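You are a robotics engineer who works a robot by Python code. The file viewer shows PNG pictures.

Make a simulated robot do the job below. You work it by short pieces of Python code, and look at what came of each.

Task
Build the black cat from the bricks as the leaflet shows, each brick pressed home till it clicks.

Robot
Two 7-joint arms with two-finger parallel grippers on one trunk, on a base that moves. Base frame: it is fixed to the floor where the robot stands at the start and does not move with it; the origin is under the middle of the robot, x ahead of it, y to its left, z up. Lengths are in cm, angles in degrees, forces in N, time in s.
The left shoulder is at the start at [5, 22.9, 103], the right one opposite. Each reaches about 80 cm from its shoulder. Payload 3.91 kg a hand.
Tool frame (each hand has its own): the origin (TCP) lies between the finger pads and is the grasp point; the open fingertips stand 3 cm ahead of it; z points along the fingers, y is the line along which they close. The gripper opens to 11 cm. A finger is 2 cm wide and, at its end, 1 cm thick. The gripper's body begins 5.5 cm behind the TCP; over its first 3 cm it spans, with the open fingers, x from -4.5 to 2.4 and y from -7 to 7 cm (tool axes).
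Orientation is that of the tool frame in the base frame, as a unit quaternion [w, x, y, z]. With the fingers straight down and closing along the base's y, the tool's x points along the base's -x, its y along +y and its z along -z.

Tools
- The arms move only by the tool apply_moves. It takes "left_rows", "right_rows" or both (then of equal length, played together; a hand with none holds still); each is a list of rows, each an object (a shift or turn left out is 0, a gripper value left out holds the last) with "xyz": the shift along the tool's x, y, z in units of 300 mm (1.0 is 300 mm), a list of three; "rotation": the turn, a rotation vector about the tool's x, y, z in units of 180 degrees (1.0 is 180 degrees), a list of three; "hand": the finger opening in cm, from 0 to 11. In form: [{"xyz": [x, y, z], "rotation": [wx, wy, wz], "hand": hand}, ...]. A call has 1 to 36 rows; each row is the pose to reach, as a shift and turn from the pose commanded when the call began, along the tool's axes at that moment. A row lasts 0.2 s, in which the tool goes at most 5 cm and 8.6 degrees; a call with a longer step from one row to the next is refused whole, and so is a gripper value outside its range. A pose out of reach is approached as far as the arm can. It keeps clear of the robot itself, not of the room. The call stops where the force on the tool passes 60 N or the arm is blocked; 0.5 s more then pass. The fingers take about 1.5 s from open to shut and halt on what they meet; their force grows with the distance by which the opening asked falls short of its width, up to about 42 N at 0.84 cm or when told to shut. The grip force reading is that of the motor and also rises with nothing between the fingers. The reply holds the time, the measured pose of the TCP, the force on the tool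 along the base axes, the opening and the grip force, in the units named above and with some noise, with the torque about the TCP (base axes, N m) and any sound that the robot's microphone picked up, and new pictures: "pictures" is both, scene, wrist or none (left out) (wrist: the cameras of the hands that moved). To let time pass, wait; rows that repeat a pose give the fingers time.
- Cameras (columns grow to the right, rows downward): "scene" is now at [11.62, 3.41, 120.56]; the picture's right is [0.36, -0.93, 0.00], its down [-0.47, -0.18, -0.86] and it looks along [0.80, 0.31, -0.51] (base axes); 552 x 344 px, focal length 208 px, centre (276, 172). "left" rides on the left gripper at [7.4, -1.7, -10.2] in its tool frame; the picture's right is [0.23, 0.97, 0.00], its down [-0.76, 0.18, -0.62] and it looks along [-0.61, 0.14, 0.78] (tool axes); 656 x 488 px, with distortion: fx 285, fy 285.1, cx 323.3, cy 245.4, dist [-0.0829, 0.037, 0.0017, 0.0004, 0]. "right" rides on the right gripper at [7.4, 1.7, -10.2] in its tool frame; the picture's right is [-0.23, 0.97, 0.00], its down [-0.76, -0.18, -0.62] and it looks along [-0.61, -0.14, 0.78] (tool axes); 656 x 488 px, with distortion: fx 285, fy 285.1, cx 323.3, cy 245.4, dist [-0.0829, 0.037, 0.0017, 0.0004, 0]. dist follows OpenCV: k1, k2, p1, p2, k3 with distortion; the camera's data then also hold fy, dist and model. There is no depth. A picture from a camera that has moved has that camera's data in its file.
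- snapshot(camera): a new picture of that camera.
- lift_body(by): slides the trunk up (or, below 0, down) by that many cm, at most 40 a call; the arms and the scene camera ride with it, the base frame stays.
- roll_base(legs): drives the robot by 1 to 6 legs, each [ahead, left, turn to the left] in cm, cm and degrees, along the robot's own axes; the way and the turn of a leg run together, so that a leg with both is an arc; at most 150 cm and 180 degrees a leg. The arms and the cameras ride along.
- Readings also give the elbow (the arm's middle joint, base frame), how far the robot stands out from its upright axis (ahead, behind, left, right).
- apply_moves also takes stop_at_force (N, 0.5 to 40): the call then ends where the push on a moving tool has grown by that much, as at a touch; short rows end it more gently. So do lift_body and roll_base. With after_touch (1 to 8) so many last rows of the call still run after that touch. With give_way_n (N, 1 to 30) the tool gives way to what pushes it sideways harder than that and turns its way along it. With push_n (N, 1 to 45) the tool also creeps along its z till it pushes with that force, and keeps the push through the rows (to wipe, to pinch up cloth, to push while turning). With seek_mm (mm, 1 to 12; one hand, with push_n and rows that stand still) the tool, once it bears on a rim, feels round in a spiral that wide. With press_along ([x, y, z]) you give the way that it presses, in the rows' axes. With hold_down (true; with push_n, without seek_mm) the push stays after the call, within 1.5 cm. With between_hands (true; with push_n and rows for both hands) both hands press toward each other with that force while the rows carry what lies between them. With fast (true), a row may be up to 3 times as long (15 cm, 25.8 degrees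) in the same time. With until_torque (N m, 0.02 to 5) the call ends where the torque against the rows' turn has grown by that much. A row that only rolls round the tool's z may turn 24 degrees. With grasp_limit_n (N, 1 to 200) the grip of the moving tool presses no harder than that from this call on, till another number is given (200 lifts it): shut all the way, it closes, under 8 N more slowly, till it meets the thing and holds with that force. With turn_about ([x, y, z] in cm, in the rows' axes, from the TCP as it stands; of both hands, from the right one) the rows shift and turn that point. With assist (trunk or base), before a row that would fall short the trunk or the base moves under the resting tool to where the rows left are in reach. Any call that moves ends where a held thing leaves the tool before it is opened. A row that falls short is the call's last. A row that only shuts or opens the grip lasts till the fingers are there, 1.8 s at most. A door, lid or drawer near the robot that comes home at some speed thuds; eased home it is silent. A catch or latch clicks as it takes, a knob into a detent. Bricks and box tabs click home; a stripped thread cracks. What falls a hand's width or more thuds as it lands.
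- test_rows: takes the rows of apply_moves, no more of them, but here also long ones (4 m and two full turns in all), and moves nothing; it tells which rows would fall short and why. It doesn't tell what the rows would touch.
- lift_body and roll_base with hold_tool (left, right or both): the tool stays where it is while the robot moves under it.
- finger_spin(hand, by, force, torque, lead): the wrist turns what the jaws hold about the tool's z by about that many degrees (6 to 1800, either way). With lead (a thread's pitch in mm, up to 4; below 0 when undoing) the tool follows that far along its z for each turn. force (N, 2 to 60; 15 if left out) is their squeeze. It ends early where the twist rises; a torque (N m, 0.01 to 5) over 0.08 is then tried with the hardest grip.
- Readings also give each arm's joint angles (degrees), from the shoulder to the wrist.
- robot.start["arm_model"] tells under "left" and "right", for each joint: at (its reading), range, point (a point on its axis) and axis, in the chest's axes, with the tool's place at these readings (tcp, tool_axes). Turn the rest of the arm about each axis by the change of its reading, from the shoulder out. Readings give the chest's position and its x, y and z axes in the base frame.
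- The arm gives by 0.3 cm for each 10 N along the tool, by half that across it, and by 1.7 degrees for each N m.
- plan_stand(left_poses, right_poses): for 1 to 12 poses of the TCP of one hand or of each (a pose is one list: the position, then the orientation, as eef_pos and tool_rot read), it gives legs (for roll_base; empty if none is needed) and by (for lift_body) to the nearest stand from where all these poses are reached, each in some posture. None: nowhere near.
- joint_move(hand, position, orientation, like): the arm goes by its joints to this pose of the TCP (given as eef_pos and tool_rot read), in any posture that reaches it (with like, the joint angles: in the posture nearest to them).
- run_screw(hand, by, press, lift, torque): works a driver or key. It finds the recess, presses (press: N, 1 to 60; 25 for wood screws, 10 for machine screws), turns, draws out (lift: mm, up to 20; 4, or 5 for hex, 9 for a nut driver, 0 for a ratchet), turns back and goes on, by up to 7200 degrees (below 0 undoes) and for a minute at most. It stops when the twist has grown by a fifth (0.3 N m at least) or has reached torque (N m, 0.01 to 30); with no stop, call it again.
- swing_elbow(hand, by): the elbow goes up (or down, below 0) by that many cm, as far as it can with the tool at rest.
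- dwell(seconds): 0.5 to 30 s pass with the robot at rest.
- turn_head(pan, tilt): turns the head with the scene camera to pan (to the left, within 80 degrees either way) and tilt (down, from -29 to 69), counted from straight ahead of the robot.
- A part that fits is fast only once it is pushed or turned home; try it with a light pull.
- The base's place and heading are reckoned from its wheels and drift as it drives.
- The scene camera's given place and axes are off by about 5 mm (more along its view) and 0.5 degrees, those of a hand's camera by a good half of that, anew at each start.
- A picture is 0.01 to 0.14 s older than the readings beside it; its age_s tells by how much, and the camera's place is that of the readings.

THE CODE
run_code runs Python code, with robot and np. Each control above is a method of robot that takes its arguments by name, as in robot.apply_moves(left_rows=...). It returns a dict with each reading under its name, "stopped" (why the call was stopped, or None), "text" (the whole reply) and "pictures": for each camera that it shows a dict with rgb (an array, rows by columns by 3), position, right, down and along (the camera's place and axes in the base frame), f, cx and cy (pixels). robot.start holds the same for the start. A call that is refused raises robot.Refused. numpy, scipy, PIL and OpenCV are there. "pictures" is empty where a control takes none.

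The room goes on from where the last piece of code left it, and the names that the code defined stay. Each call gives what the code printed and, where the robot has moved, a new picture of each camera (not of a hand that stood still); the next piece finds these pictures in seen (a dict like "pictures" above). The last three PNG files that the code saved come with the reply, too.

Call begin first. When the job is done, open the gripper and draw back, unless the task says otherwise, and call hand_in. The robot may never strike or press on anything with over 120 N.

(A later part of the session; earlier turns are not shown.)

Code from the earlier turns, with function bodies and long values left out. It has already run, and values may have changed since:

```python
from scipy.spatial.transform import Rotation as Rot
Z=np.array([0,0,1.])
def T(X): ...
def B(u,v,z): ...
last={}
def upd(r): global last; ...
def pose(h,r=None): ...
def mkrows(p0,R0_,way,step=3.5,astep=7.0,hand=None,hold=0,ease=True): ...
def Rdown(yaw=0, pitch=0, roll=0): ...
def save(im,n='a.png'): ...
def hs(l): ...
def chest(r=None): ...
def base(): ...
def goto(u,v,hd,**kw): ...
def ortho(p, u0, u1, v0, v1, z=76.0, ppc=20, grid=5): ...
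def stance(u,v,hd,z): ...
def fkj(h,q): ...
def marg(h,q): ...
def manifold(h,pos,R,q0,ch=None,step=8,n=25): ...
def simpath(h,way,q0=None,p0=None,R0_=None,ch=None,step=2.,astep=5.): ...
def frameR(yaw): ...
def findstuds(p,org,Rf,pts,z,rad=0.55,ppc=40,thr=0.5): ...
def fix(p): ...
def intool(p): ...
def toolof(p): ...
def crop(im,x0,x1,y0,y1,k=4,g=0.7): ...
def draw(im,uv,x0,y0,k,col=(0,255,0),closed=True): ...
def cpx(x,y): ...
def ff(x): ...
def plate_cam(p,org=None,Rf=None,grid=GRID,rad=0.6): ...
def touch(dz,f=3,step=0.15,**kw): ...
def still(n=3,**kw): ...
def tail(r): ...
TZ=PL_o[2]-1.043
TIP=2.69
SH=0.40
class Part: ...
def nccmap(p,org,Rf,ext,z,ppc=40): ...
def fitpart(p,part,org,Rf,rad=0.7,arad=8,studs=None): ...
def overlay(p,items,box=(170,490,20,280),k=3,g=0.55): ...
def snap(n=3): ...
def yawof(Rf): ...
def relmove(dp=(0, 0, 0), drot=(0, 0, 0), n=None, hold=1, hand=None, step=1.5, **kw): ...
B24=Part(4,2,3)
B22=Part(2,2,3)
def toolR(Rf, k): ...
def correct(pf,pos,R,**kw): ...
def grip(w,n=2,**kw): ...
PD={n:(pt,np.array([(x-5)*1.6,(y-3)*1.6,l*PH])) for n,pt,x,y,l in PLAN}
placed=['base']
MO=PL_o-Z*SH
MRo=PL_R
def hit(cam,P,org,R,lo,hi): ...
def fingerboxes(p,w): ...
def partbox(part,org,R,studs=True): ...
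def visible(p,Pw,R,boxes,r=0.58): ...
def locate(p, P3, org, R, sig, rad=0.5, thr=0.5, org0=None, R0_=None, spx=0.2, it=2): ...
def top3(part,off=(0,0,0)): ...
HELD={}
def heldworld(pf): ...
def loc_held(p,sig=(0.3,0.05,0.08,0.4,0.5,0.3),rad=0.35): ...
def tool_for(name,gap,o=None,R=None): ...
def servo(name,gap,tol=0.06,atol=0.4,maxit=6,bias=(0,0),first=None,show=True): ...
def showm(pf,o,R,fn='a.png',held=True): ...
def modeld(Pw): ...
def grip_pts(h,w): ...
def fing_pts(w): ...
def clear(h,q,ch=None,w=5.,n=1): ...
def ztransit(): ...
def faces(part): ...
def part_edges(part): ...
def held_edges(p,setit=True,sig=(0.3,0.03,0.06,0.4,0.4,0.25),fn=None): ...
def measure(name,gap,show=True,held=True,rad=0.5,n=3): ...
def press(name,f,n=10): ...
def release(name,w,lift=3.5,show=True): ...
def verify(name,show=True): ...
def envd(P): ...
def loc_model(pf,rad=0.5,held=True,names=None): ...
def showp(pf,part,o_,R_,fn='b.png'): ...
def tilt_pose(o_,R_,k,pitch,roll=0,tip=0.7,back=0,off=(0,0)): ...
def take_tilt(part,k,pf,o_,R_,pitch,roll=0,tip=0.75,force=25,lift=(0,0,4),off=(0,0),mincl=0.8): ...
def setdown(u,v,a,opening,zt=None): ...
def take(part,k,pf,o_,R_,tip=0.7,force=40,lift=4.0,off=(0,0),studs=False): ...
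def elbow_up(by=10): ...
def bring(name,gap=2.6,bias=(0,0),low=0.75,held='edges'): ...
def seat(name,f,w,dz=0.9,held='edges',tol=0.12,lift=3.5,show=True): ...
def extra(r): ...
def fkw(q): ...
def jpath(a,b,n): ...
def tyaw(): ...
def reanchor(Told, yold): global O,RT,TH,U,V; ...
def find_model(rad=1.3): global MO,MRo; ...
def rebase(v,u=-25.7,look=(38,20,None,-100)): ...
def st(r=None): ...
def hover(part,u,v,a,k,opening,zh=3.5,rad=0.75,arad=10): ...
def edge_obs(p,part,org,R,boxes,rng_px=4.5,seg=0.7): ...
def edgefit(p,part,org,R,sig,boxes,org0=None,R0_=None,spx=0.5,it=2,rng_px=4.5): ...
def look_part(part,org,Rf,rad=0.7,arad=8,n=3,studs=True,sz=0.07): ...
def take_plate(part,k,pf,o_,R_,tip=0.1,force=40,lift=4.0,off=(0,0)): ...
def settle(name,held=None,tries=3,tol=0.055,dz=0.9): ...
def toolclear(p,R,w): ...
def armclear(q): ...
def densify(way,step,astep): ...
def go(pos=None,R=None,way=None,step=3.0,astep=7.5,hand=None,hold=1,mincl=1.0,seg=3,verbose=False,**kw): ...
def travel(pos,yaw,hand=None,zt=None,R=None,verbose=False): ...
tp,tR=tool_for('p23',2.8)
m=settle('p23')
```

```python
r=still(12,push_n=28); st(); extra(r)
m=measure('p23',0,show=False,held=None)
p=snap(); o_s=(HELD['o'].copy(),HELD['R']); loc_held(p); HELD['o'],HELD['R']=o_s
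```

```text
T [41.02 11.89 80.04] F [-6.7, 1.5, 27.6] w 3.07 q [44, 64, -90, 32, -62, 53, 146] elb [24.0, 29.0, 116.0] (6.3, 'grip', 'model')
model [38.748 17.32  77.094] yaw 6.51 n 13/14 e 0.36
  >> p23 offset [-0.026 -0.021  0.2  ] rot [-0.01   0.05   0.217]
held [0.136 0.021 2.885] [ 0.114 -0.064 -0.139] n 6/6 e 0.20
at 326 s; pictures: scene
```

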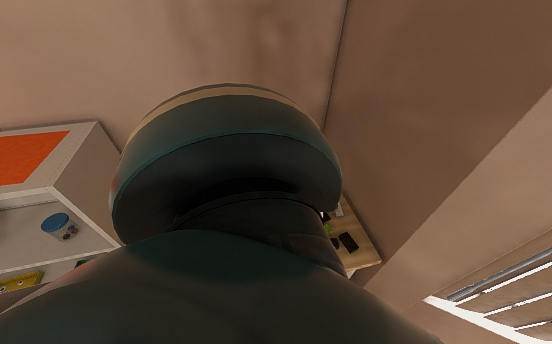

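```python
def letgo(w,lift=2.0):
    r=still(12,push_n=1.5); extra(r)
    r=relmove(Z*0.05,hold=1); r=grip(w,2); extra(r)
    r=relmove(Z*lift,step=1.0); extra(r); HELD.clear()
def toppress(name,f,k=-90,xy=(0,0),gap=0.35):
    part,off=PD[name]
    r=grip(0,2)
    pf=fix(snap()); o,R=loc_model(pf,names=[n for n in placed if n!=name],held=False)
    tgt=o+R.apply(off+[xy[0],xy[1],part.h+SH+gap+0.3])+Z*TIP
    correct(pf,tgt,toolR(R,k),hold=1,stop_at_force=4)
    r=relmove(-Z*1.0,n=10,hold=0,stop_at_force=3); extra(r)
    def hgt():
        pf=fix(snap()); o,R=loc_model(pf,names=[n for n in placed if n!=name],held=False); t_,Rt=toolof(pf)
        print('   tip over seat',R.inv().apply(t_-Z*TIP-o)-off-[0,0,part.h+SH])
    r=still(4,push_n=3); hgt()
    r=still(12,push_n=f); st(); extra(r); heard=r.get('heard'); hgt()
    r=still(8,push_n=2); extra(r); r=relmove(Z*3,step=1.0); extra(r)
    return heard
letgo(4.2)
print(toppress('p23',28))
verify('p23')
```

```text
model [38.836 17.36  76.945] yaw 7.44 n 19/19 e 0.36
corr [ 0.132  0.178 -0.718] [-0.425 -0.144  0.366]
STOPPED stopped in row 8 (left hand): the force on the tool changed by as much as was asked; the commanded pose now lies on the row's line, as far along as the tool got
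model [38.761 17.379 76.972] yaw 7.17 n 18/18 e 0.35
   tip over seat [-0.082  0.058  0.118]
T [41.15 12.04 80.61] F [-7.5, 1.2, 27.0] w 0.02 q [44, 66, -90, 36, -63, 52, 147] elb [25.0, 29.0, 117.0] (6.9, 'grip', 'model')
  * ['heard: click']
model [38.846 17.289 76.962] yaw 7.17 n 17/17 e 0.39
   tip over seat [-0.109  0.061 -0.032]
click
model [38.808 17.269 76.893] yaw 7.35 n 19/19 e 0.20
  verify p23 [ 0.  0. -0.] [0. 0. 0.] 0 9.0
at 341 s; pictures: scene, left, a.png
```

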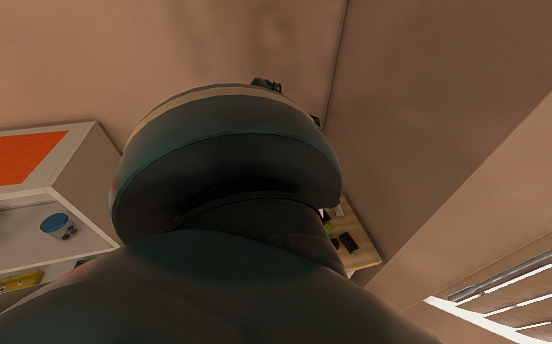

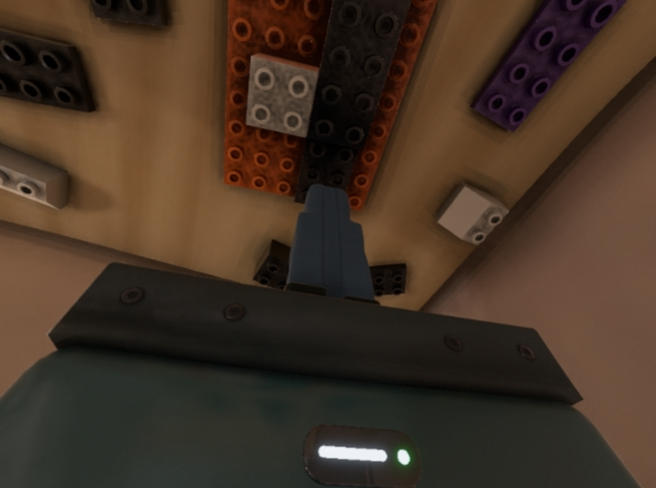

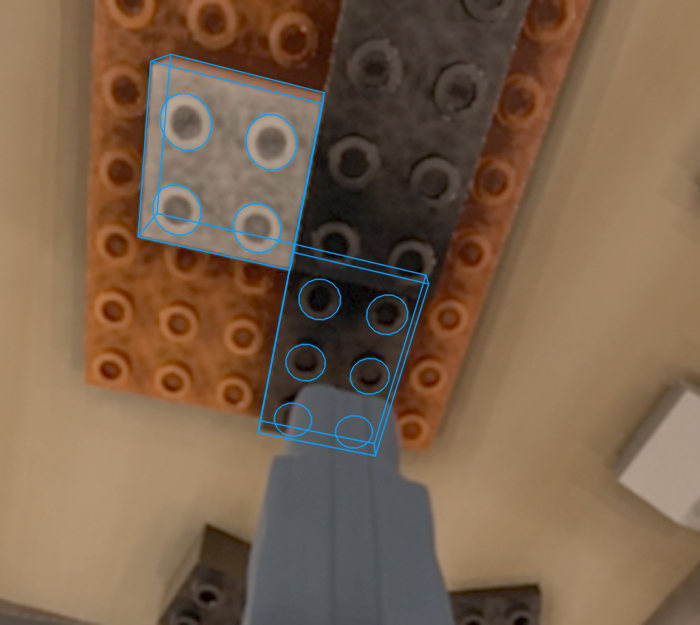

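```python
travel(B(38,29,90),-107,hand=5.0); st()
rebase(36,look=(38.5,19,None,-107))
h=hover(B22,38.3,28.9,-17,-90,5.0)
```

```text
T [37.92 28.8  90.28] F [0.1, 0.0, 0.2] w 5.01 q [46, 107, -100, 90, -72, 39, 136] elb [27.0, 45.0, 132.0] (10.3, 'grip', 'leaf')
base (array([-25.571,  35.574]), np.float64(-89.55953239181667)) None
T [38.52 19.11 88.12] F [0.1, 0.1, -0.6] w 5.01 q [46, 102, -102, 86, -70, 37, 135] elb [28.0, 35.0, 130.0] (10.8, 'grip', 'bwall')
coarse shift [ 0.015 -0.097  0.   ] -9.900134544160721e-06 0.7 0.45 20
model [38.826 17.212 77.081] yaw 7.25 n 32/33 e 0.23
base now (array([-25.615,  35.495]), np.float64(-89.46586364823474))
T [38.24 29.07 82.99] F [-0.6, -0.5, 0.1] w 5.01 q [54, 102, -128, 83, -49, 22, 112] elb [28.0, 35.0, 129.0] (9.4, 'grip', 'model')
part [38.03 28.92 76.3 ] -15.2 ncc 0.61 | edges [38.03 28.96 76.27] -15.3 22 0.18
at 349 s; pictures: scene, right, left, c.png, b.png
```

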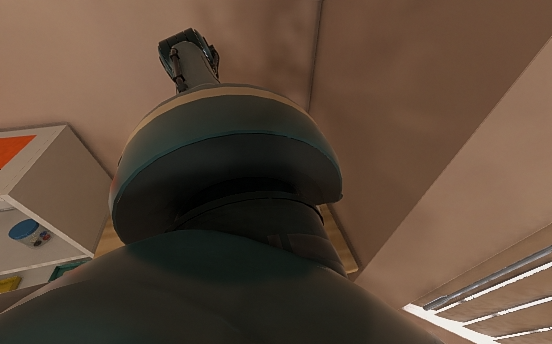

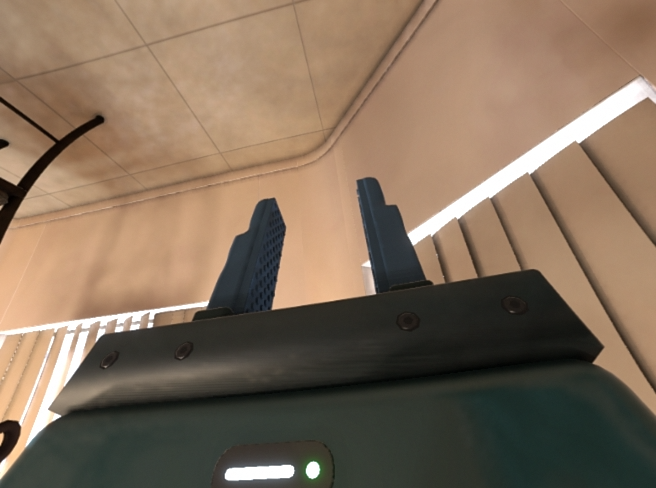

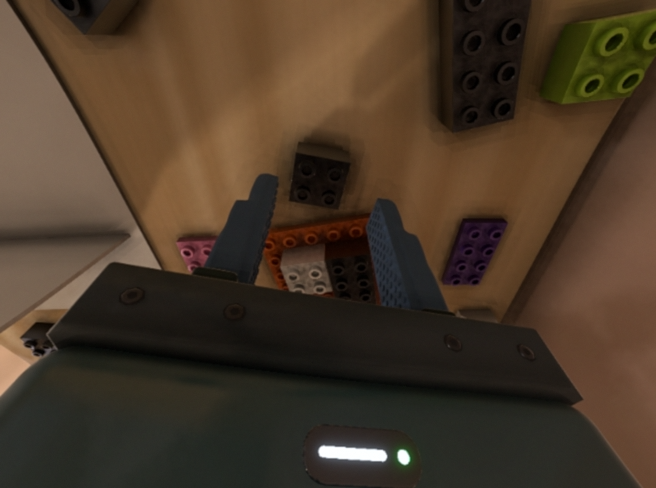

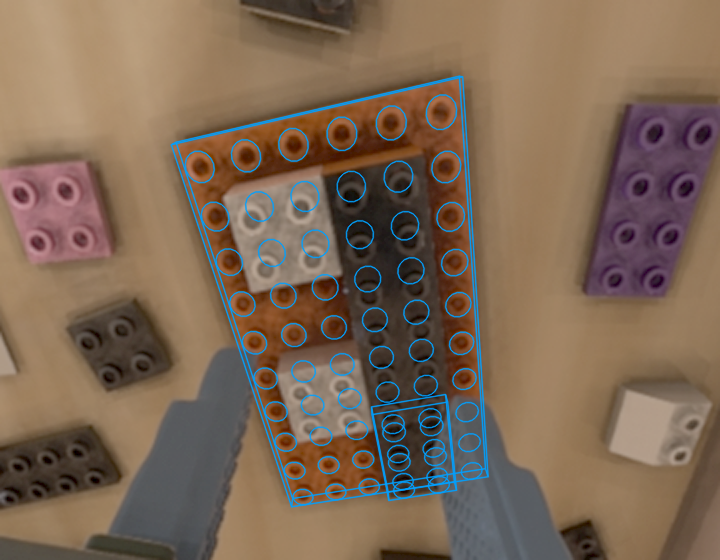

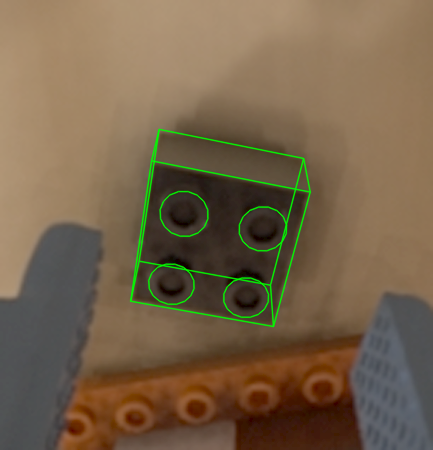

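```python
def studs_held():
    o_s=(HELD['o'].copy(),HELD['R']); loc_held(snap()); o2=HELD['o'].copy(); HELD['o'],HELD['R']=o_s; return o2
def put(name,f,w,bias=(0,0),gap=2.6,yaw=None,held=None,lift=3.5,show=True):
    tp,tR=tool_for(name,gap); y=yawof(MRo)+HELD['k'] if yaw is None else yaw
    travel(tp+MRo.apply([bias[0]*1.5,bias[1]*1.5,0]),y,R=tR); st()
    if armclear(last['left_joint angles'])[0]<6: elbow_up(5)
    m=measure(name,gap,show=False,rad=0.7,held=held)
    m=servo(name,0.75,first=m,bias=bias,tol=0.08,maxit=3,show=False)
    m=settle(name,held=held); d,dr=m[3],m[4]
    if np.abs(d[:2]).max()>0.2 or d[2]>0.6 or np.abs(dr).max()>2: print('NOT ALIGNED'); showm(*m[:3]); return False
    return finish(name,f,w,held,lift,show)
def finish(name,f,w,held=None,lift=3.5,show=True):
    r=still(10 if f<30 else 14,push_n=f); st(); extra(r); heard=r.get('heard')
    m=measure(name,0,show=False,held=held)
    if heard!='click' and m[3][2]>0.25:
        r=still(12,push_n=2); r=still(3,push_n=f,seek_mm=2); st(); extra(r); heard=r.get('heard')
        m=measure(name,0,show=False,held=held)
    if heard!='click': print('NO CLICK'); showm(*m[:3]); return False
    release(name,w,lift,show); return True
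take(B22,-90,*h,studs=True); studs_held()
put('k22a',22,4.4)
```

```text
((5.9, 'grip', 'model'), np.float64(0.01), 5, array([  61.,   94., -142.,   77.,  -32.,   17.,  102.]))
corr [-0.39  -0.001 -3.001] [ 0.115 -0.198  1.676]
part [38.01 28.97 76.3 ] -15.3 ncc 0.63 | edges [38.01 29.   76.24] -15.0 23 0.38
corr [-0.045  0.203 -0.375] [ 0.032 -0.209  0.486]
T [37.93 29.07 79.69] F [0.8, -0.6, 0.1] w 5.01 q [59, 95, -140, 78, -33, 16, 103] elb [28.0, 33.0, 127.0] (6.0, 'grip', 'model')
part [38.01 29.04 76.3 ] -15.9 ncc 0.67 | edges [37.98 29.08 76.3 ] -15.1 13 0.14
in tool [0.09  0.01  3.371] [0.29  0.023 0.196]
held(edges) [0.006 0.016 3.371] [ 0.014  0.052 -0.015] n 9 e 0.07
T [38.02 29.1  83.67] F [-0.5, -0.1, -0.1] w 3.05 q [47, 102, -122, 84, -48, 20, 114] elb [28.0, 35.0, 130.0] (10.0, 'grip', 'model')
held(edges) [-0.014  0.008  3.386] [-0.041 -0.1   -0.011] n 10 e 0.08
held [-0.042  0.023  3.38 ] [ 0.028 -0.336  0.034] n 4/4 e 0.55
T [41.06 11.39 83.71] F [-0.8, 0.5, -0.9] w 3.05 q [42, 84, -95, 63, -65, 43, 155] elb [28.0, 28.0, 124.0] (7.4, 'grip', 'rwall')
model [38.899 17.191 76.963] yaw 7.17 n 15/16 e 0.23
  >> k22a offset [-0.146 -0.148  2.563] rot [0.15  0.282 0.29 ]
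model [38.81  17.375 76.961] yaw 7.29 n 13/13 e 0.24
  >> k22a offset [-0.175  0.065  0.855] rot [0.191 0.028 0.195]
model [38.773 17.325 77.015] yaw 7.30 n 13/13 e 0.29
  >> k22a offset [-0.077  0.017  0.837] rot [0.168 0.155 0.201]
STOPPED stopped in row 4 (left hand): the force on the tool changed by as much as was asked; the commanded pose now lies on the row's line, as far along as the tool got
model [38.936 17.385 76.974] yaw 7.07 n 13/13 e 0.30
  >> k22a offset [ 0.017 -0.014  0.61 ] rot [-0.155  0.297 -0.013]
T [41.43 11.36 81.69] F [0.3, 0.3, 2.9] w 3.05 q [40, 81, -95, 58, -61, 42, 151] elb [28.0, 26.0, 123.0] (7.5, 'grip', 'rwall')
NOT ALIGNED
at 362 s; pictures: scene, left, b.png, a.png
```

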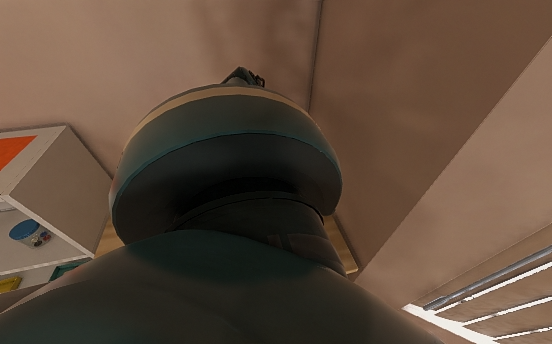

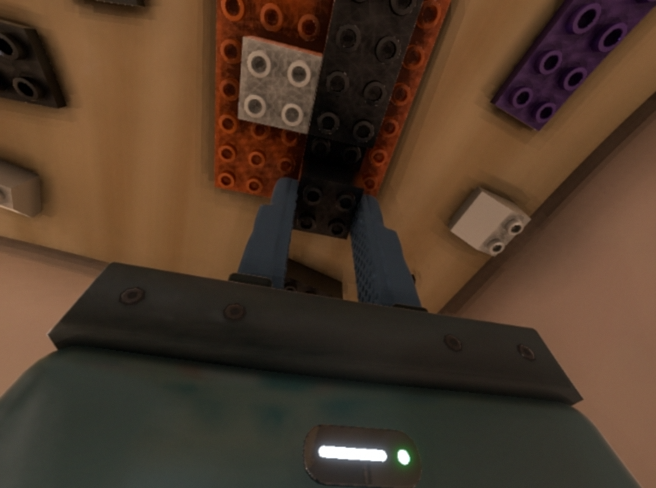

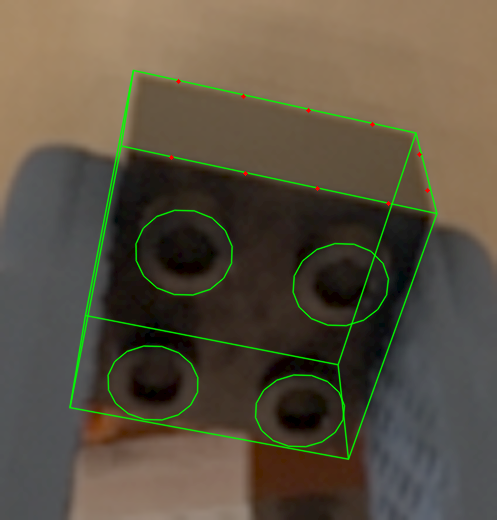

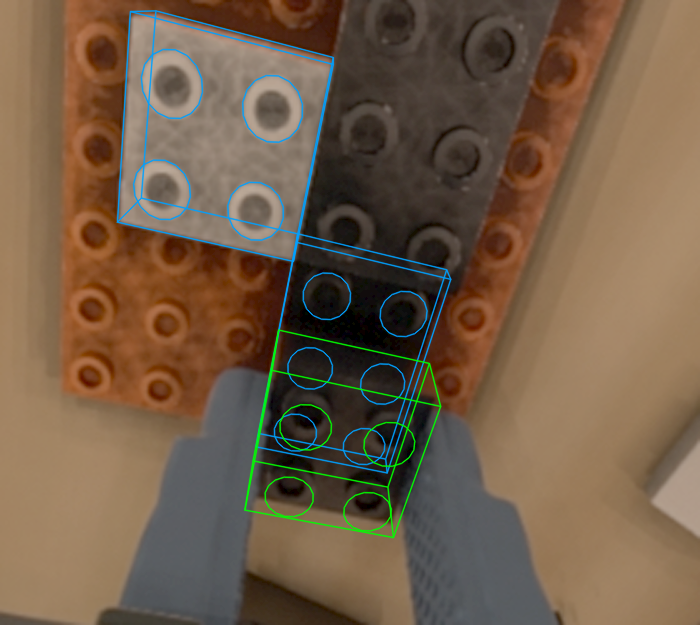

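```python
p_low=snap(4)
r=relmove(Z*3.5,step=1.0); st()
p=snap(5); pi=intool(p)
a=overlay(intool(p_low),[(B22,HELD['o'],HELD['R'],(0,255,0))],(280,380,145,255),6,0.45)
b=overlay(pi,[(B22,HELD['o'],HELD['R'],(0,255,0))],(280,380,145,255),6,0.45)
save(hs([a,b]))
```

```text
T [41.25 11.25 85.23] F [-0.6, 0.5, -0.1] w 3.05 q [43, 86, -93, 65, -66, 45, 155] elb [28.0, 28.0, 125.0] (7.6, 'grip', 'rwall')
at 364 s; pictures: scene, left, a.png
```

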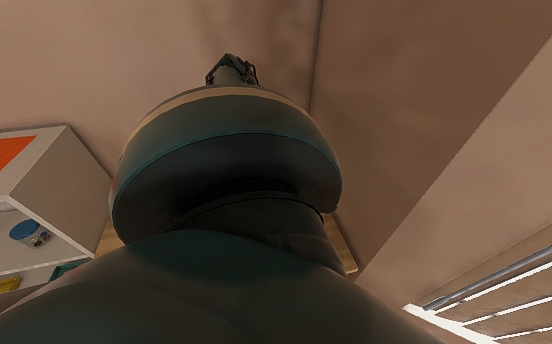

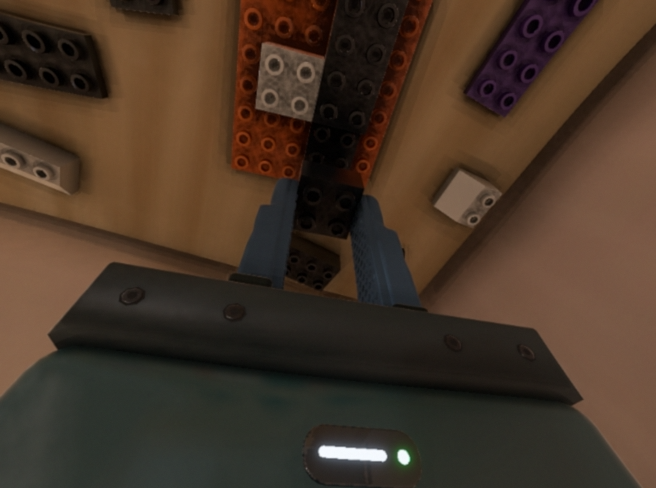

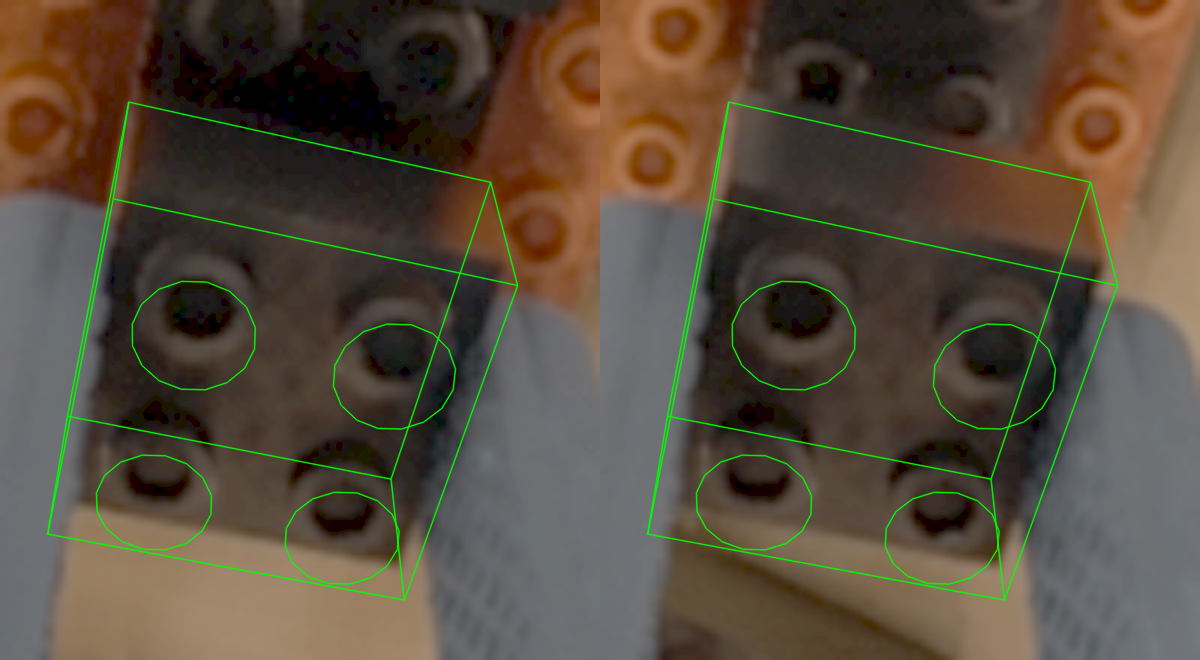

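```python
travel(B(38,31,86),-90); 
p=snap(5)
HELD['o']=HELD['o']+[0.0,0,0.3]
held_edges(p,sig=(0.5,0.03,0.5,0.5,6,0.3),fn='a.png')
o_s=(HELD['o'].copy(),HELD['R']); loc_held(p,sig=(0.5,0.03,0.5,0.5,6,0.3)); HELD['o'],HELD['R']=o_s
print(last['left_gripper_width'],last['left_grasp_force'])
```

```text
held(edges) [-0.011  0.005  4.149] [-0.054  0.625 -0.008] n 6 e 0.05
held [-0.283  0.027  4.269] [ 0.101 -5.281  0.032] n 4/4 e 0.22
3.05 41.7
at 367 s; pictures: scene, left, a.png
```

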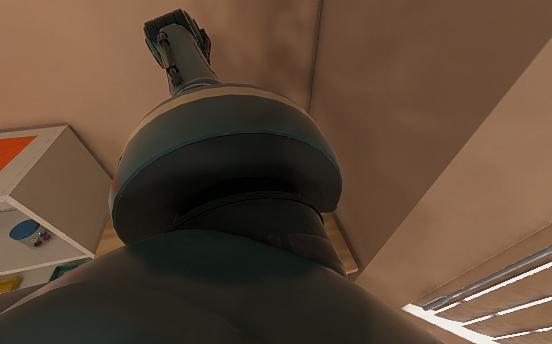

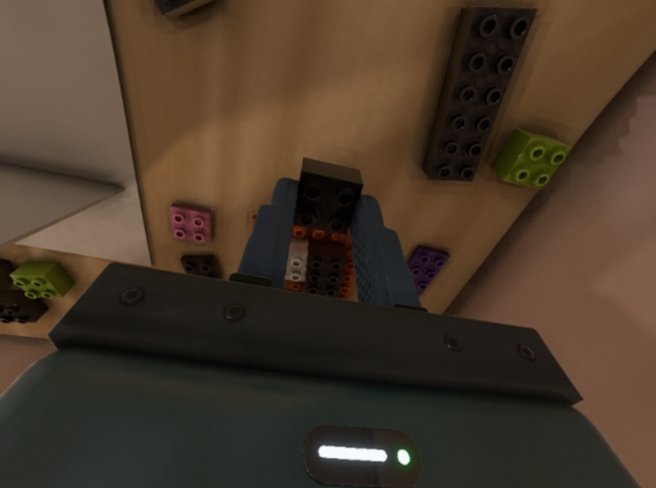

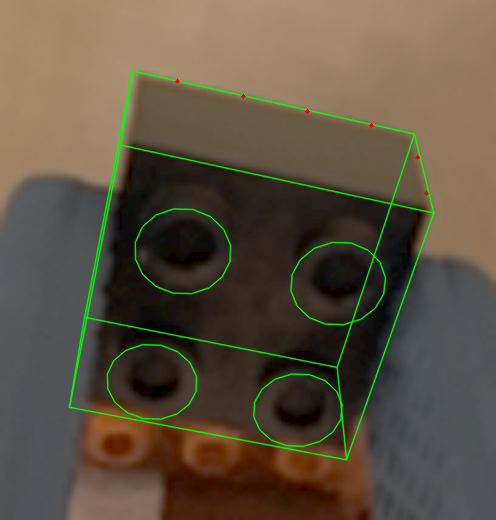

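```python
r=relmove(-Z*4.2,step=1.0,hold=0,stop_at_force=3); extra(r); st()
held_edges(snap(),sig=(0.5,0.03,0.8,0.5,3,0.3))
r=relmove(-Z*2.0,n=12,hold=0,stop_at_force=2.5); extra(r); st()
print('in-hand z from touch',pose('left')[0][2]-TZ)
if r['stopped']:
    r=grip(5.0,2); extra(r); HELD.clear()
    h=look_part(B22,B(38,31,TZ),frameR(0)); showp(h[0],B22,h[1],h[2])
```

```text
T [38.26 31.   81.85] F [-0.2, 0.5, 0.2] w 3.05 q [52, 99, -133, 81, -33, 17, 115] elb [28.0, 34.0, 129.0] (8.5, 'grip', 'model')
held(edges) [-0.089  0.013  4.316] [-0.042 -1.154  0.003] n 13 e 0.03
STOPPED stopped in row 10 (left hand): the force on the tool changed by as much as was asked; the commanded pose now lies on the row's line, as far along as the tool got
T [38.1  31.06 80.49] F [-0.7, -0.3, -0.5] w 3.05 q [47, 95, -132, 79, -19, 16, 104] elb [28.0, 33.0, 128.0] (7.4, 'grip', 'model')
in-hand z from touch 4.1905485509357305
part [38.1 30.9 76.3] -0.9 ncc 0.58 | edges [38.06 30.93 76.26] -0.3 17 0.24
at 372 s; pictures: scene, left, b.png
```

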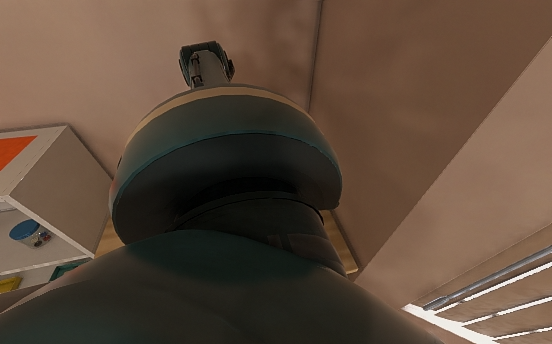

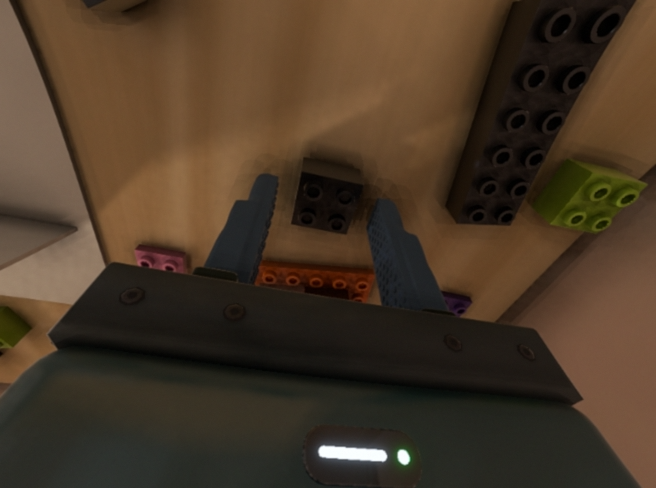

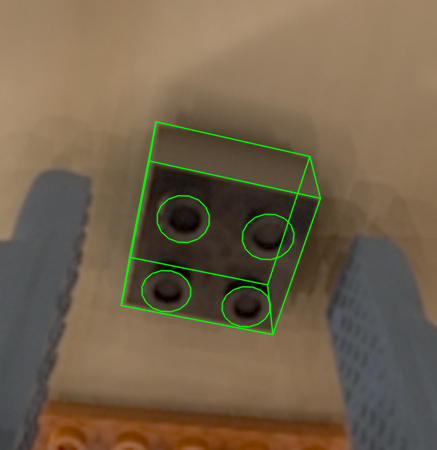

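```python
def inhand(fn=None):
    p=snap(3); pi=intool(p); part=HELD['part']; P3=top3(part)
    fb=fingerboxes(pi,last['left_gripper_width']+0.2)
    P3=P3[visible(pi,HELD['o']+HELD['R'].apply(P3),HELD['R'],fb,r=0.45)]
    d=findstuds(pi,HELD['o'],HELD['R'],P3[:,:2],part.h+SH,0.5,thr=0.35)
    return np.mean([np.array(a[3])-P3[a[0],:2] for a in d],0) if d else None
take(B22,-90,*h,tip=0.3,force=20,lift=2.0,studs=True); print(last['left_gripper_width'],last['left_grasp_force'])
print(inhand())
for tgt,y in [((38,38,82),-100),((38,30,82),-85),((40,38,82),-110),((38,30,82),-85)]:
    go(B(*tgt),Rdown(y)); print(inhand())
```

```text
((6.0, 'grip', 'model'), np.float64(0.03), 9, array([  50.,   92., -138.,   76.,   -9.,   15.,   96.]))
corr [ 0.006 -0.001 -0.723] [ 0.132 -0.057  0.024]
part [38.07 31.02 76.3 ] -0.3 ncc 0.62 | edges [38.03 31.02 76.3 ] -0.2 12 0.21
corr [-0.002  0.026 -0.373] [ 0.118 -0.035  0.037]
T [38.04 31.18 79.45] F [-0.1, -0.4, -0.4] w 5.01 q [49, 93, -136, 77, -10, 15, 97] elb [28.0, 32.0, 127.0] (6.4, 'grip', 'model')
part [38.14 30.97 76.3 ] -1.1 ncc 0.64 | edges [38.11 30.99 76.3 ] -0.3 12 0.16
in tool [-0.057  0.019  3.11 ] [0.01  0.138 0.098]
held(edges) [-0.092  0.018  3.112] [ 0.017 -0.012 -0.019] n 9 e 0.04
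T [38.15 31.2  81.27] F [0.0, -0.7, -1.0] w 3.06 q [40, 97, -125, 80, -22, 16, 107] elb [28.0, 33.0, 128.0] (8.0, 'grip', 'model')
held(edges) [-0.122  0.005  3.134] [-0.045 -0.229 -0.021] n 10 e 0.19
3.06 20.2
[0.02  0.041]
[0.027 0.037]
[0.025 0.04 ]
[0.03  0.028]
[0.026 0.041]
at 382 s; pictures: scene, left, b.png
```

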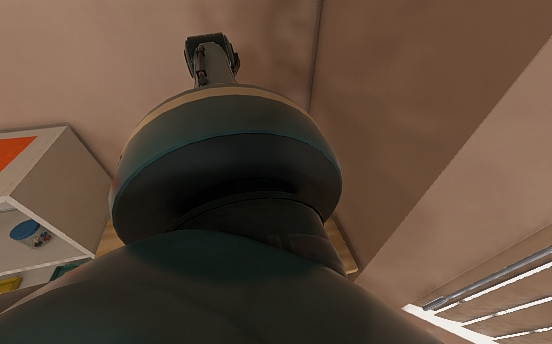

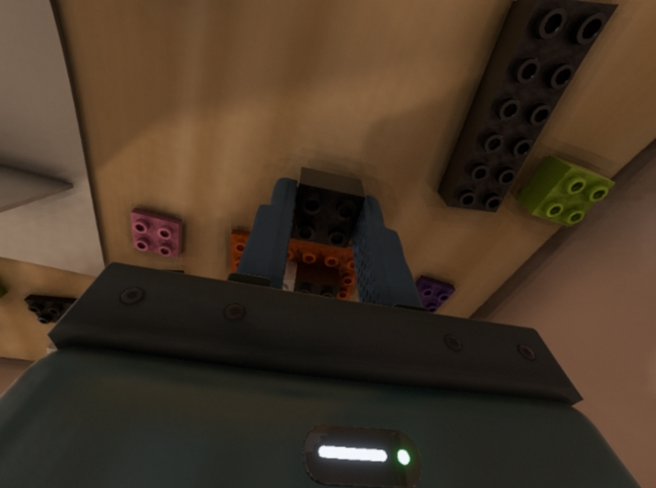

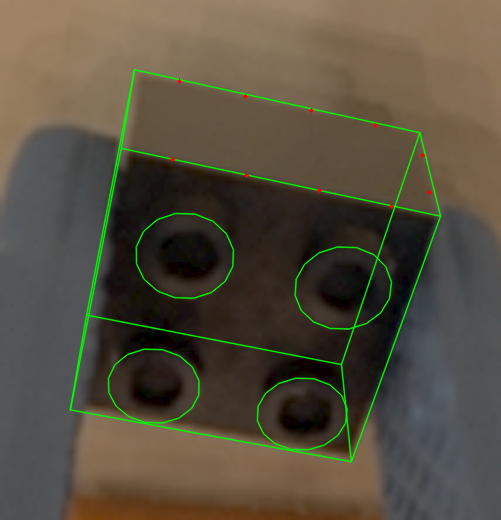

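```python
def inhand(p=None):
    p=p or snap(3); pi=intool(p); part=HELD['part']; P3=top3(part)
    fb=fingerboxes(pi,last['left_gripper_width']+0.2)
    P3=P3[visible(pi,HELD['o']+HELD['R'].apply(P3),HELD['R'],fb,r=0.45)]
    d=findstuds(pi,HELD['o'],HELD['R'],P3[:,:2],part.h+SH,0.5,thr=0.35) if len(P3) else []
    return HELD['R'].apply(np.r_[np.median([np.array(a[3])-P3[a[0],:2] for a in d],0),0]) if d else None
def slipcheck(p):
    s_=inhand(p)
    if s_ is None: return
    if 'ref' not in HELD: HELD['ref']=s_; return
    ds=s_-HELD['ref']
    if abs(ds[0])>0.07:
        print('  !! part shifted in hand',ds); HELD['o']=HELD['o']+[0,0,ds[0]/0.58]; HELD['o0']=HELD['o0']+[0,0,ds[0]/0.58]
def measure(name,gap,show=True,held=None,rad=0.5,n=3):
    p=snap(n); pf=fix(p); slipcheck(p)
    if held=='edges': held_edges(p)
    o,R=loc_model(pf,rad); ho,hR=heldworld(pf)
    d=R.inv().apply(ho-o)-PD[name][1]; dr=np.degrees((R.inv()*hR).as_rotvec())
    print('  >>',name,'offset',d,'rot',dr.round(2))
    if show: showm(pf,o,R)
    return pf,o,R,d,dr
_take=take
def take(*a,**k):
    k.setdefault('force',20); _take(*a,**k); slipcheck(snap())
_take_plate=take_plate
def take_plate(*a,**k):
    k.setdefault('force',20); _take_plate(*a,**k); slipcheck(snap())
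slipcheck(snap())
put('k22a',20,4.4)
```

```text
T [41.23 11.29 83.3 ] F [0.3, -0.4, -0.1] w 3.06 q [7, 82, -52, 61, -73, 48, 155] elb [28.0, 29.0, 122.0] (7.6, 'grip', 'rwall')
model [39.097 17.184 77.009] yaw 6.54 n 15/15 e 0.32
  >> k22a offset [-0.097 -0.158  2.606] rot [-0.01  0.29  0.66]
model [39.04  17.225 76.899] yaw 6.54 n 12/13 e 0.25
  >> k22a offset [ 0.117 -0.109  0.883] rot [0.02 0.32 0.22]
model [38.985 17.228 76.866] yaw 6.62 n 13/13 e 0.37
  >> k22a offset [ 0.025 -0.067  0.804] rot [-0.13 -0.28  0.14]
STOPPED stopped in row 7 (left hand): the force on the tool changed by as much as was asked; the commanded pose now lies on the row's line, as far along as the tool got
model [38.955 17.234 76.966] yaw 6.56 n 12/12 e 0.28
  >> k22a offset [ 0.031 -0.014  0.22 ] rot [-0.15 -0.21  0.24]
T [41.31 11.29 80.99] F [-0.4, 0.3, 2.3] w 3.06 q [8, 77, -52, 55, -74, 48, 152] elb [27.0, 29.0, 120.0] (7.3, 'grip', 'model')
T [41.37 11.16 80.72] F [-4.9, 2.5, 21.3] w 3.06 q [9, 76, -52, 53, -74, 48, 152] elb [27.0, 29.0, 119.0] (6.9, 'grip', 'model')
  * ['heard: click']
model [39.057 17.35  76.892] yaw 6.46 n 12/12 e 0.22
  >> k22a offset [ 0.033 -0.006 -0.111] rot [-0.08 -0.01  0.44]
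unload [-0.47, -0.02, 3.04] [0.7, -0.4, 1.6] None
T [41.34 11.12 84.17] F [0.3, 0.8, -0.3] w 4.41 q [7, 83, -52, 62, -72, 48, 155] elb [28.0, 29.0, 123.0] (7.4, 'grip', 'rwall')
model [39.067 17.294 76.958] yaw 6.26 n 13/13 e 0.23
  verify k22a [ 0.004 -0.004 -0.123] [0.026 0.334 0.062] 14 0.12
at 398 s; pictures: scene, left, a.png
```

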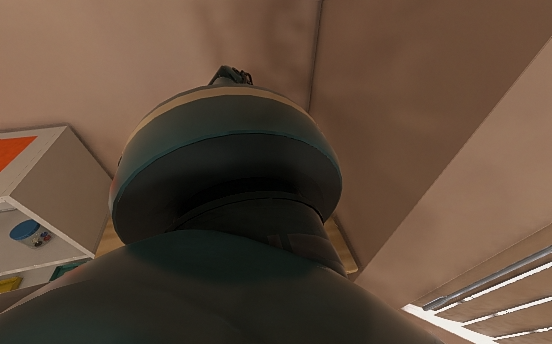

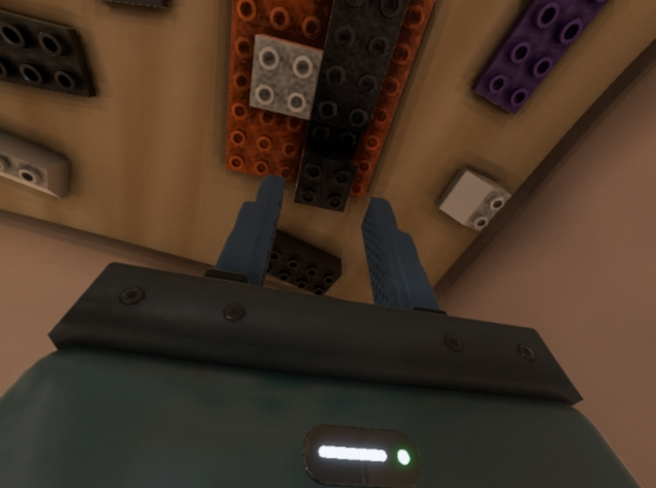

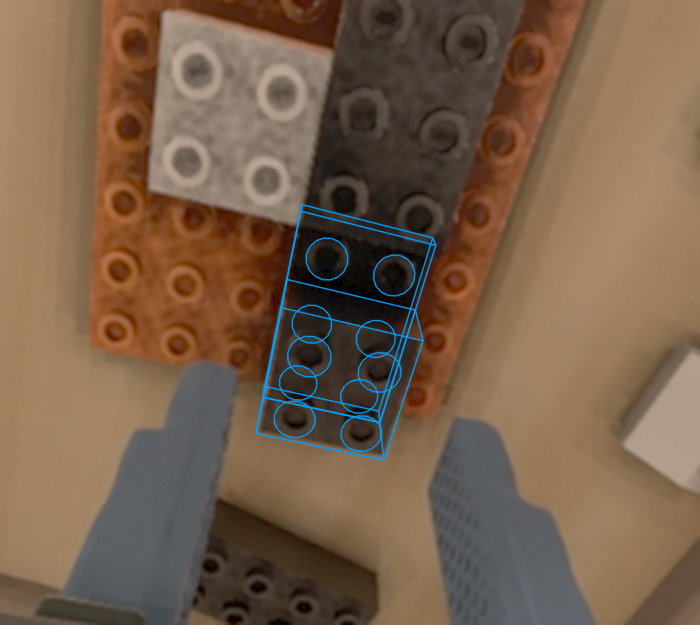

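```python
def showman(pos,R,q0,ch=None,step=20,n=10):
    c,Rc=ch or chest()
    for q in manifold('left',pos,R,q0,ch,step=step,n=n):
        cl=[a for a in clear('left',q,ch,4,n=60) if a[1] in('upper','elbow','fore')][0]
        print('  ',q.round().astype(int).tolist(),T(c+Rc@fkj('left',q)[2][3]).round().tolist(),cl,int(marg('left',q)))
tp,tR=tilt_pose(B(8.4,12.8,TZ),frameR(-98),0,-10); print(toolclear(tp,tR,4.0))
way=[(B(36,10,90),Rdown(-95)),(B(20,8,90),Rdown(-95)),(B(9,10,88),Rdown(-98,-5)),(tp,tR)]
print([toolclear(p,R_,4.0) for p,R_ in densify(way,4,10)])
o=simpath('left',way); print([armclear(q)[0] for q,e in o][::2],o[-1])
showman(tp,tR,o[-1][0])
```

```text
(1.8, 'fing', 'leaf')
[(7.3, 'wrist', 'rwall'), (6.6, 'wrist', 'rwall'), (6.2, 'wrist', 'rwall'), (5.3, 'grip', 'leaf'), (2.7, 'grip', 'leaf'), (0.0, 'grip', 'leaf'), (-0.4, 'grip', 'leaf'), (-0.3, 'grip', 'leaf'), (2.6, 'grip', 'leaf'), (4.5, 'wrist', 'rwall'), (4.0, 'fing', 'leaf'), (2.9, 'fing', 'leaf'), (1.8, 'fing', 'leaf')]
[8.7, 8.1, 7.5, 7.0, 6.5, 6.0, 5.5, 4.1, 3.9, 3.8, 3.9, 3.9] (array([-61.383, 142.619, -15.739, 120.352, -37.479,   3.749, 169.771]), np.float64(11.274197319191922))
at 398 s; pictures: none, as the robot has not moved
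```

```python
MT_KEEP=None
def leave():
    global MT_KEEP
    travel(B(35,14,96),-98,hand=4.0); elbow_up(4)
    go(B(35,14,110),Rdown(-98)); st()
    MT_KEEP=(T(MO),yawof(MRo))
    bu,bv=base()[0]
    for uu in np.linspace(bu,-48,6): print(clear('left',last['left_joint angles'],stance(uu,bv,base()[1],last['chest position'][2]),4.0),end=' ')
    r=goto(-48,bv,base()[1]); assert not r['stopped']; st()
leave()
tp,tR=tilt_pose(B(8.4,12.8,TZ),frameR(-98),0,-10)
way=[(B(7,11,104),Rdown(-98)),(B(7,11.5,88),Rdown(-98,-5)),(tp,tR)]
print(min(toolclear(p,R_,4.0) for p,R_ in densify(way,2,10)))
o=simpath('left',way); print([armclear(q)[0] for q,e in o][::2],o[-1])
showman(tp,tR,o[-1][0])
```

```text
elbow [ 26.742  31.221 138.09 ] -> [ 23.849  22.913 141.9  ]
T [35.01 13.96 96.19] F [0.6, -0.5, 0.6] w 3.98 q [-26, 124, -49, 97, -21, 24, 122] elb [24.0, 23.0, 142.0] (8.6, 'grip', 'leaf')
T [ 34.86  13.84 110.1 ] F [0.2, -1.4, 0.2] w 3.98 q [-10, 142, -58, 102, -16, 40, 119] elb [18.0, 26.0, 151.0] (10.3, 'grip', 'rwall')
(10.2, 'grip', 'rwall') (8.0, 'fing', 'leaf') (5.0, 'fing', 'leaf') (4.2, 'fing', 'leaf') (4.4, 'fing', 'leaf') (5.9, 'fing', 'leaf') base (array([-48.06,  35.64]), np.float64(-89.56586364823475)) None
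T [ 12.21  14.05 110.24] F [-0.4, 0.9, 0.2] w 3.98 q [-10, 142, -58, 102, -16, 40, 119] elb [-5.0, 26.0, 151.0] (6.0, 'fing', 'leaf')
(1.8, 'fing', 'leaf')
[10.7, 9.5, 8.2, 8.0, 7.7, 7.5, 7.2, 6.9, 7.0, 6.4] (array([ -15.776,   70.97 ,  -19.642,   79.098, -107.42 ,   62.074,  167.662]), np.float64(0.0014554474622022373))
   [77, 77, -141, 79, -79, 38, 169] [4.0, 23.0, 125.0] (6.4, 'fore', 'rwall') 2
   [66, 79, -125, 79, -84, 41, 170] [5.0, 25.0, 124.0] (6.4, 'fore', 'rwall') 1
   [54, 80, -110, 79, -87, 44, 171] [5.0, 26.0, 123.0] (6.4, 'fore', 'rwall') 1
   [41, 81, -95, 79, -90, 46, 171] [5.0, 27.0, 123.0] (6.4, 'fore', 'rwall') 1
   [28, 81, -80, 79, -92, 48, 171] [5.0, 28.0, 122.0] (6.4, 'fore', 'rwall') 1
   [16, 80, -65, 79, -95, 50, 170] [5.0, 28.0, 121.0] (6.4, 'fore', 'rwall') 1
   [4, 78, -50, 79, -98, 53, 170] [5.0, 29.0, 120.0] (6.4, 'fore', 'rwall') 1
   [-7, 76, -34, 79, -102, 57, 169] [4.0, 31.0, 119.0] (6.4, 'fore', 'rwall') 2
   [-16, 71, -20, 79, -107, 62, 168] [4.0, 32.0, 117.0] (6.4, 'fore', 'rwall') 4
   [-20, 64, -6, 79, -115, 69, 165] [2.0, 34.0, 114.0] (6.4, 'fore', 'rwall') 7
   [-20, 55, 5, 79, -125, 77, 160] [-0.0, 35.0, 111.0] (6.4, 'fore', 'rwall') 12
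   [-18, 46, 15, 79, -135, 85, 154] [-3.0, 36.0, 107.0] (6.4, 'fore', 'rwall') 18
   [-14, 37, 24, 79, -146, 91, 146] [-6.0, 35.0, 104.0] (6.4, 'fore', 'rwall') 17
   [-9, 29, 32, 79, -158, 95, 138] [-10.0, 33.0, 101.0] (6.4, 'fore', 'rwall') 6
at 407 s; pictures: scene, right, left
```

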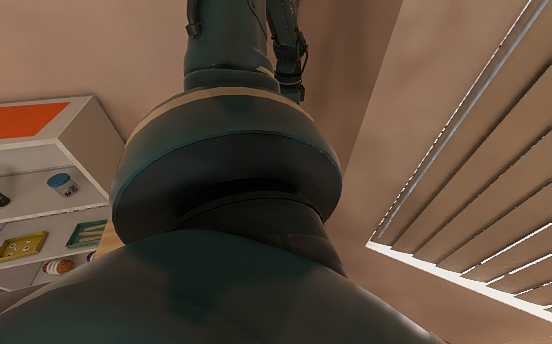

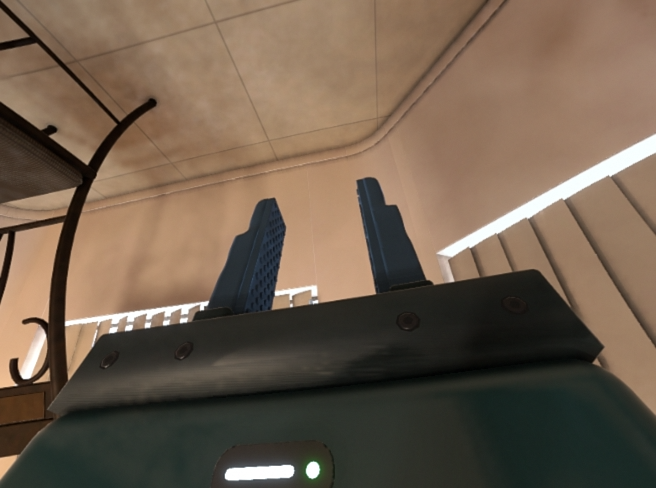

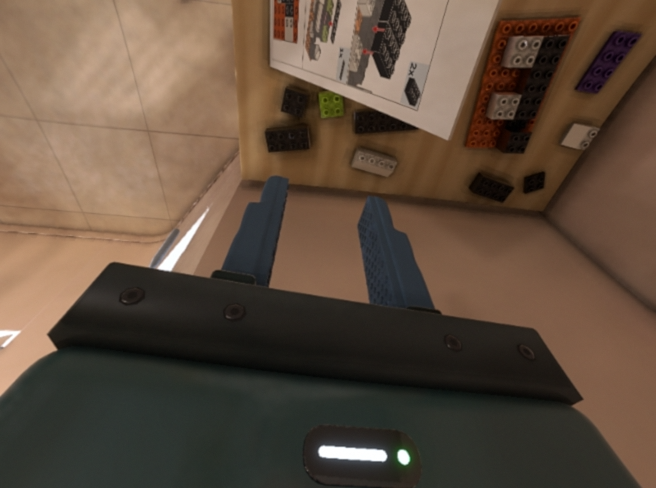

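```python
find_model(); reanchor(*MT_KEEP)
go(way=[(B(7,11,104),Rdown(-100)),(B(6.5,10,88),Rdown(-100,-5))],verbose=True)
pf=fix(snap()); save(ortho(pf,0,28,-4,22,TZ+1.92,30,grid=2),'a.png')
FR={}
for nm,pt,uu,vv,aa in (('k22',B22,8.4,12.8,-98),('g',B22,13.4,12.6,-80),('k24',B24,7.6,7.5,-80)):
    _,o_,R_=look_part(pt,B(uu,vv,TZ),frameR(aa),0.75,12); FR[nm]=(T(o_),yawof(R_))
save(overlay(pf,[(pt,B(*FR[nm][0]),frameR(FR[nm][1]),(0,255,0)) for nm,pt in(('k22',B22),('g',B22),('k24',B24))],(200,480,20,240),3),'c.png')
```

```text
coarse shift [-0.225  0.003  0.   ] 2.6377473411720587e-05 0.68 0.29 23
model [38.858 17.294 76.93 ] yaw 6.40 n 35/39 e 0.09
T [  7.    10.66 103.93] F [-0.5, 0.0, -0.1] w 3.98 q [-22, 141, -47, 110, -16, 27, 125] elb [-5.0, 21.0, 149.0] (6.6, 'grip', 'rwall')
T [ 6.93 10.82 96.19] F [0.1, -0.2, 0.1] w 3.98 q [-39, 134, -38, 105, -16, 19, 128] elb [-2.0, 17.0, 143.0] (6.0, 'fing', 'leaf')
T [ 6.77  9.87 87.77] F [-0.7, 0.1, 0.6] w 3.98 q [-62, 130, -22, 94, -14, 16, 130] elb [-1.0, 13.0, 135.0] (4.2, 'wrist', 'rwall')
part [ 8.27 12.82 76.3 ] -101.6 ncc 0.79 | edges [ 8.25 12.86 76.3 ] -101.4 8 0.07
part [13.44 13.05 76.3 ] -78.2 ncc 0.88 | edges [13.46 13.04 76.27] -79.1 28 0.36
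part [ 7.49  7.55 76.3 ] -80.4 ncc 0.58 | edges [ 7.5   7.56 76.27] -80.2 31 0.31
at 410 s; pictures: scene, left, a.png, c.png
```

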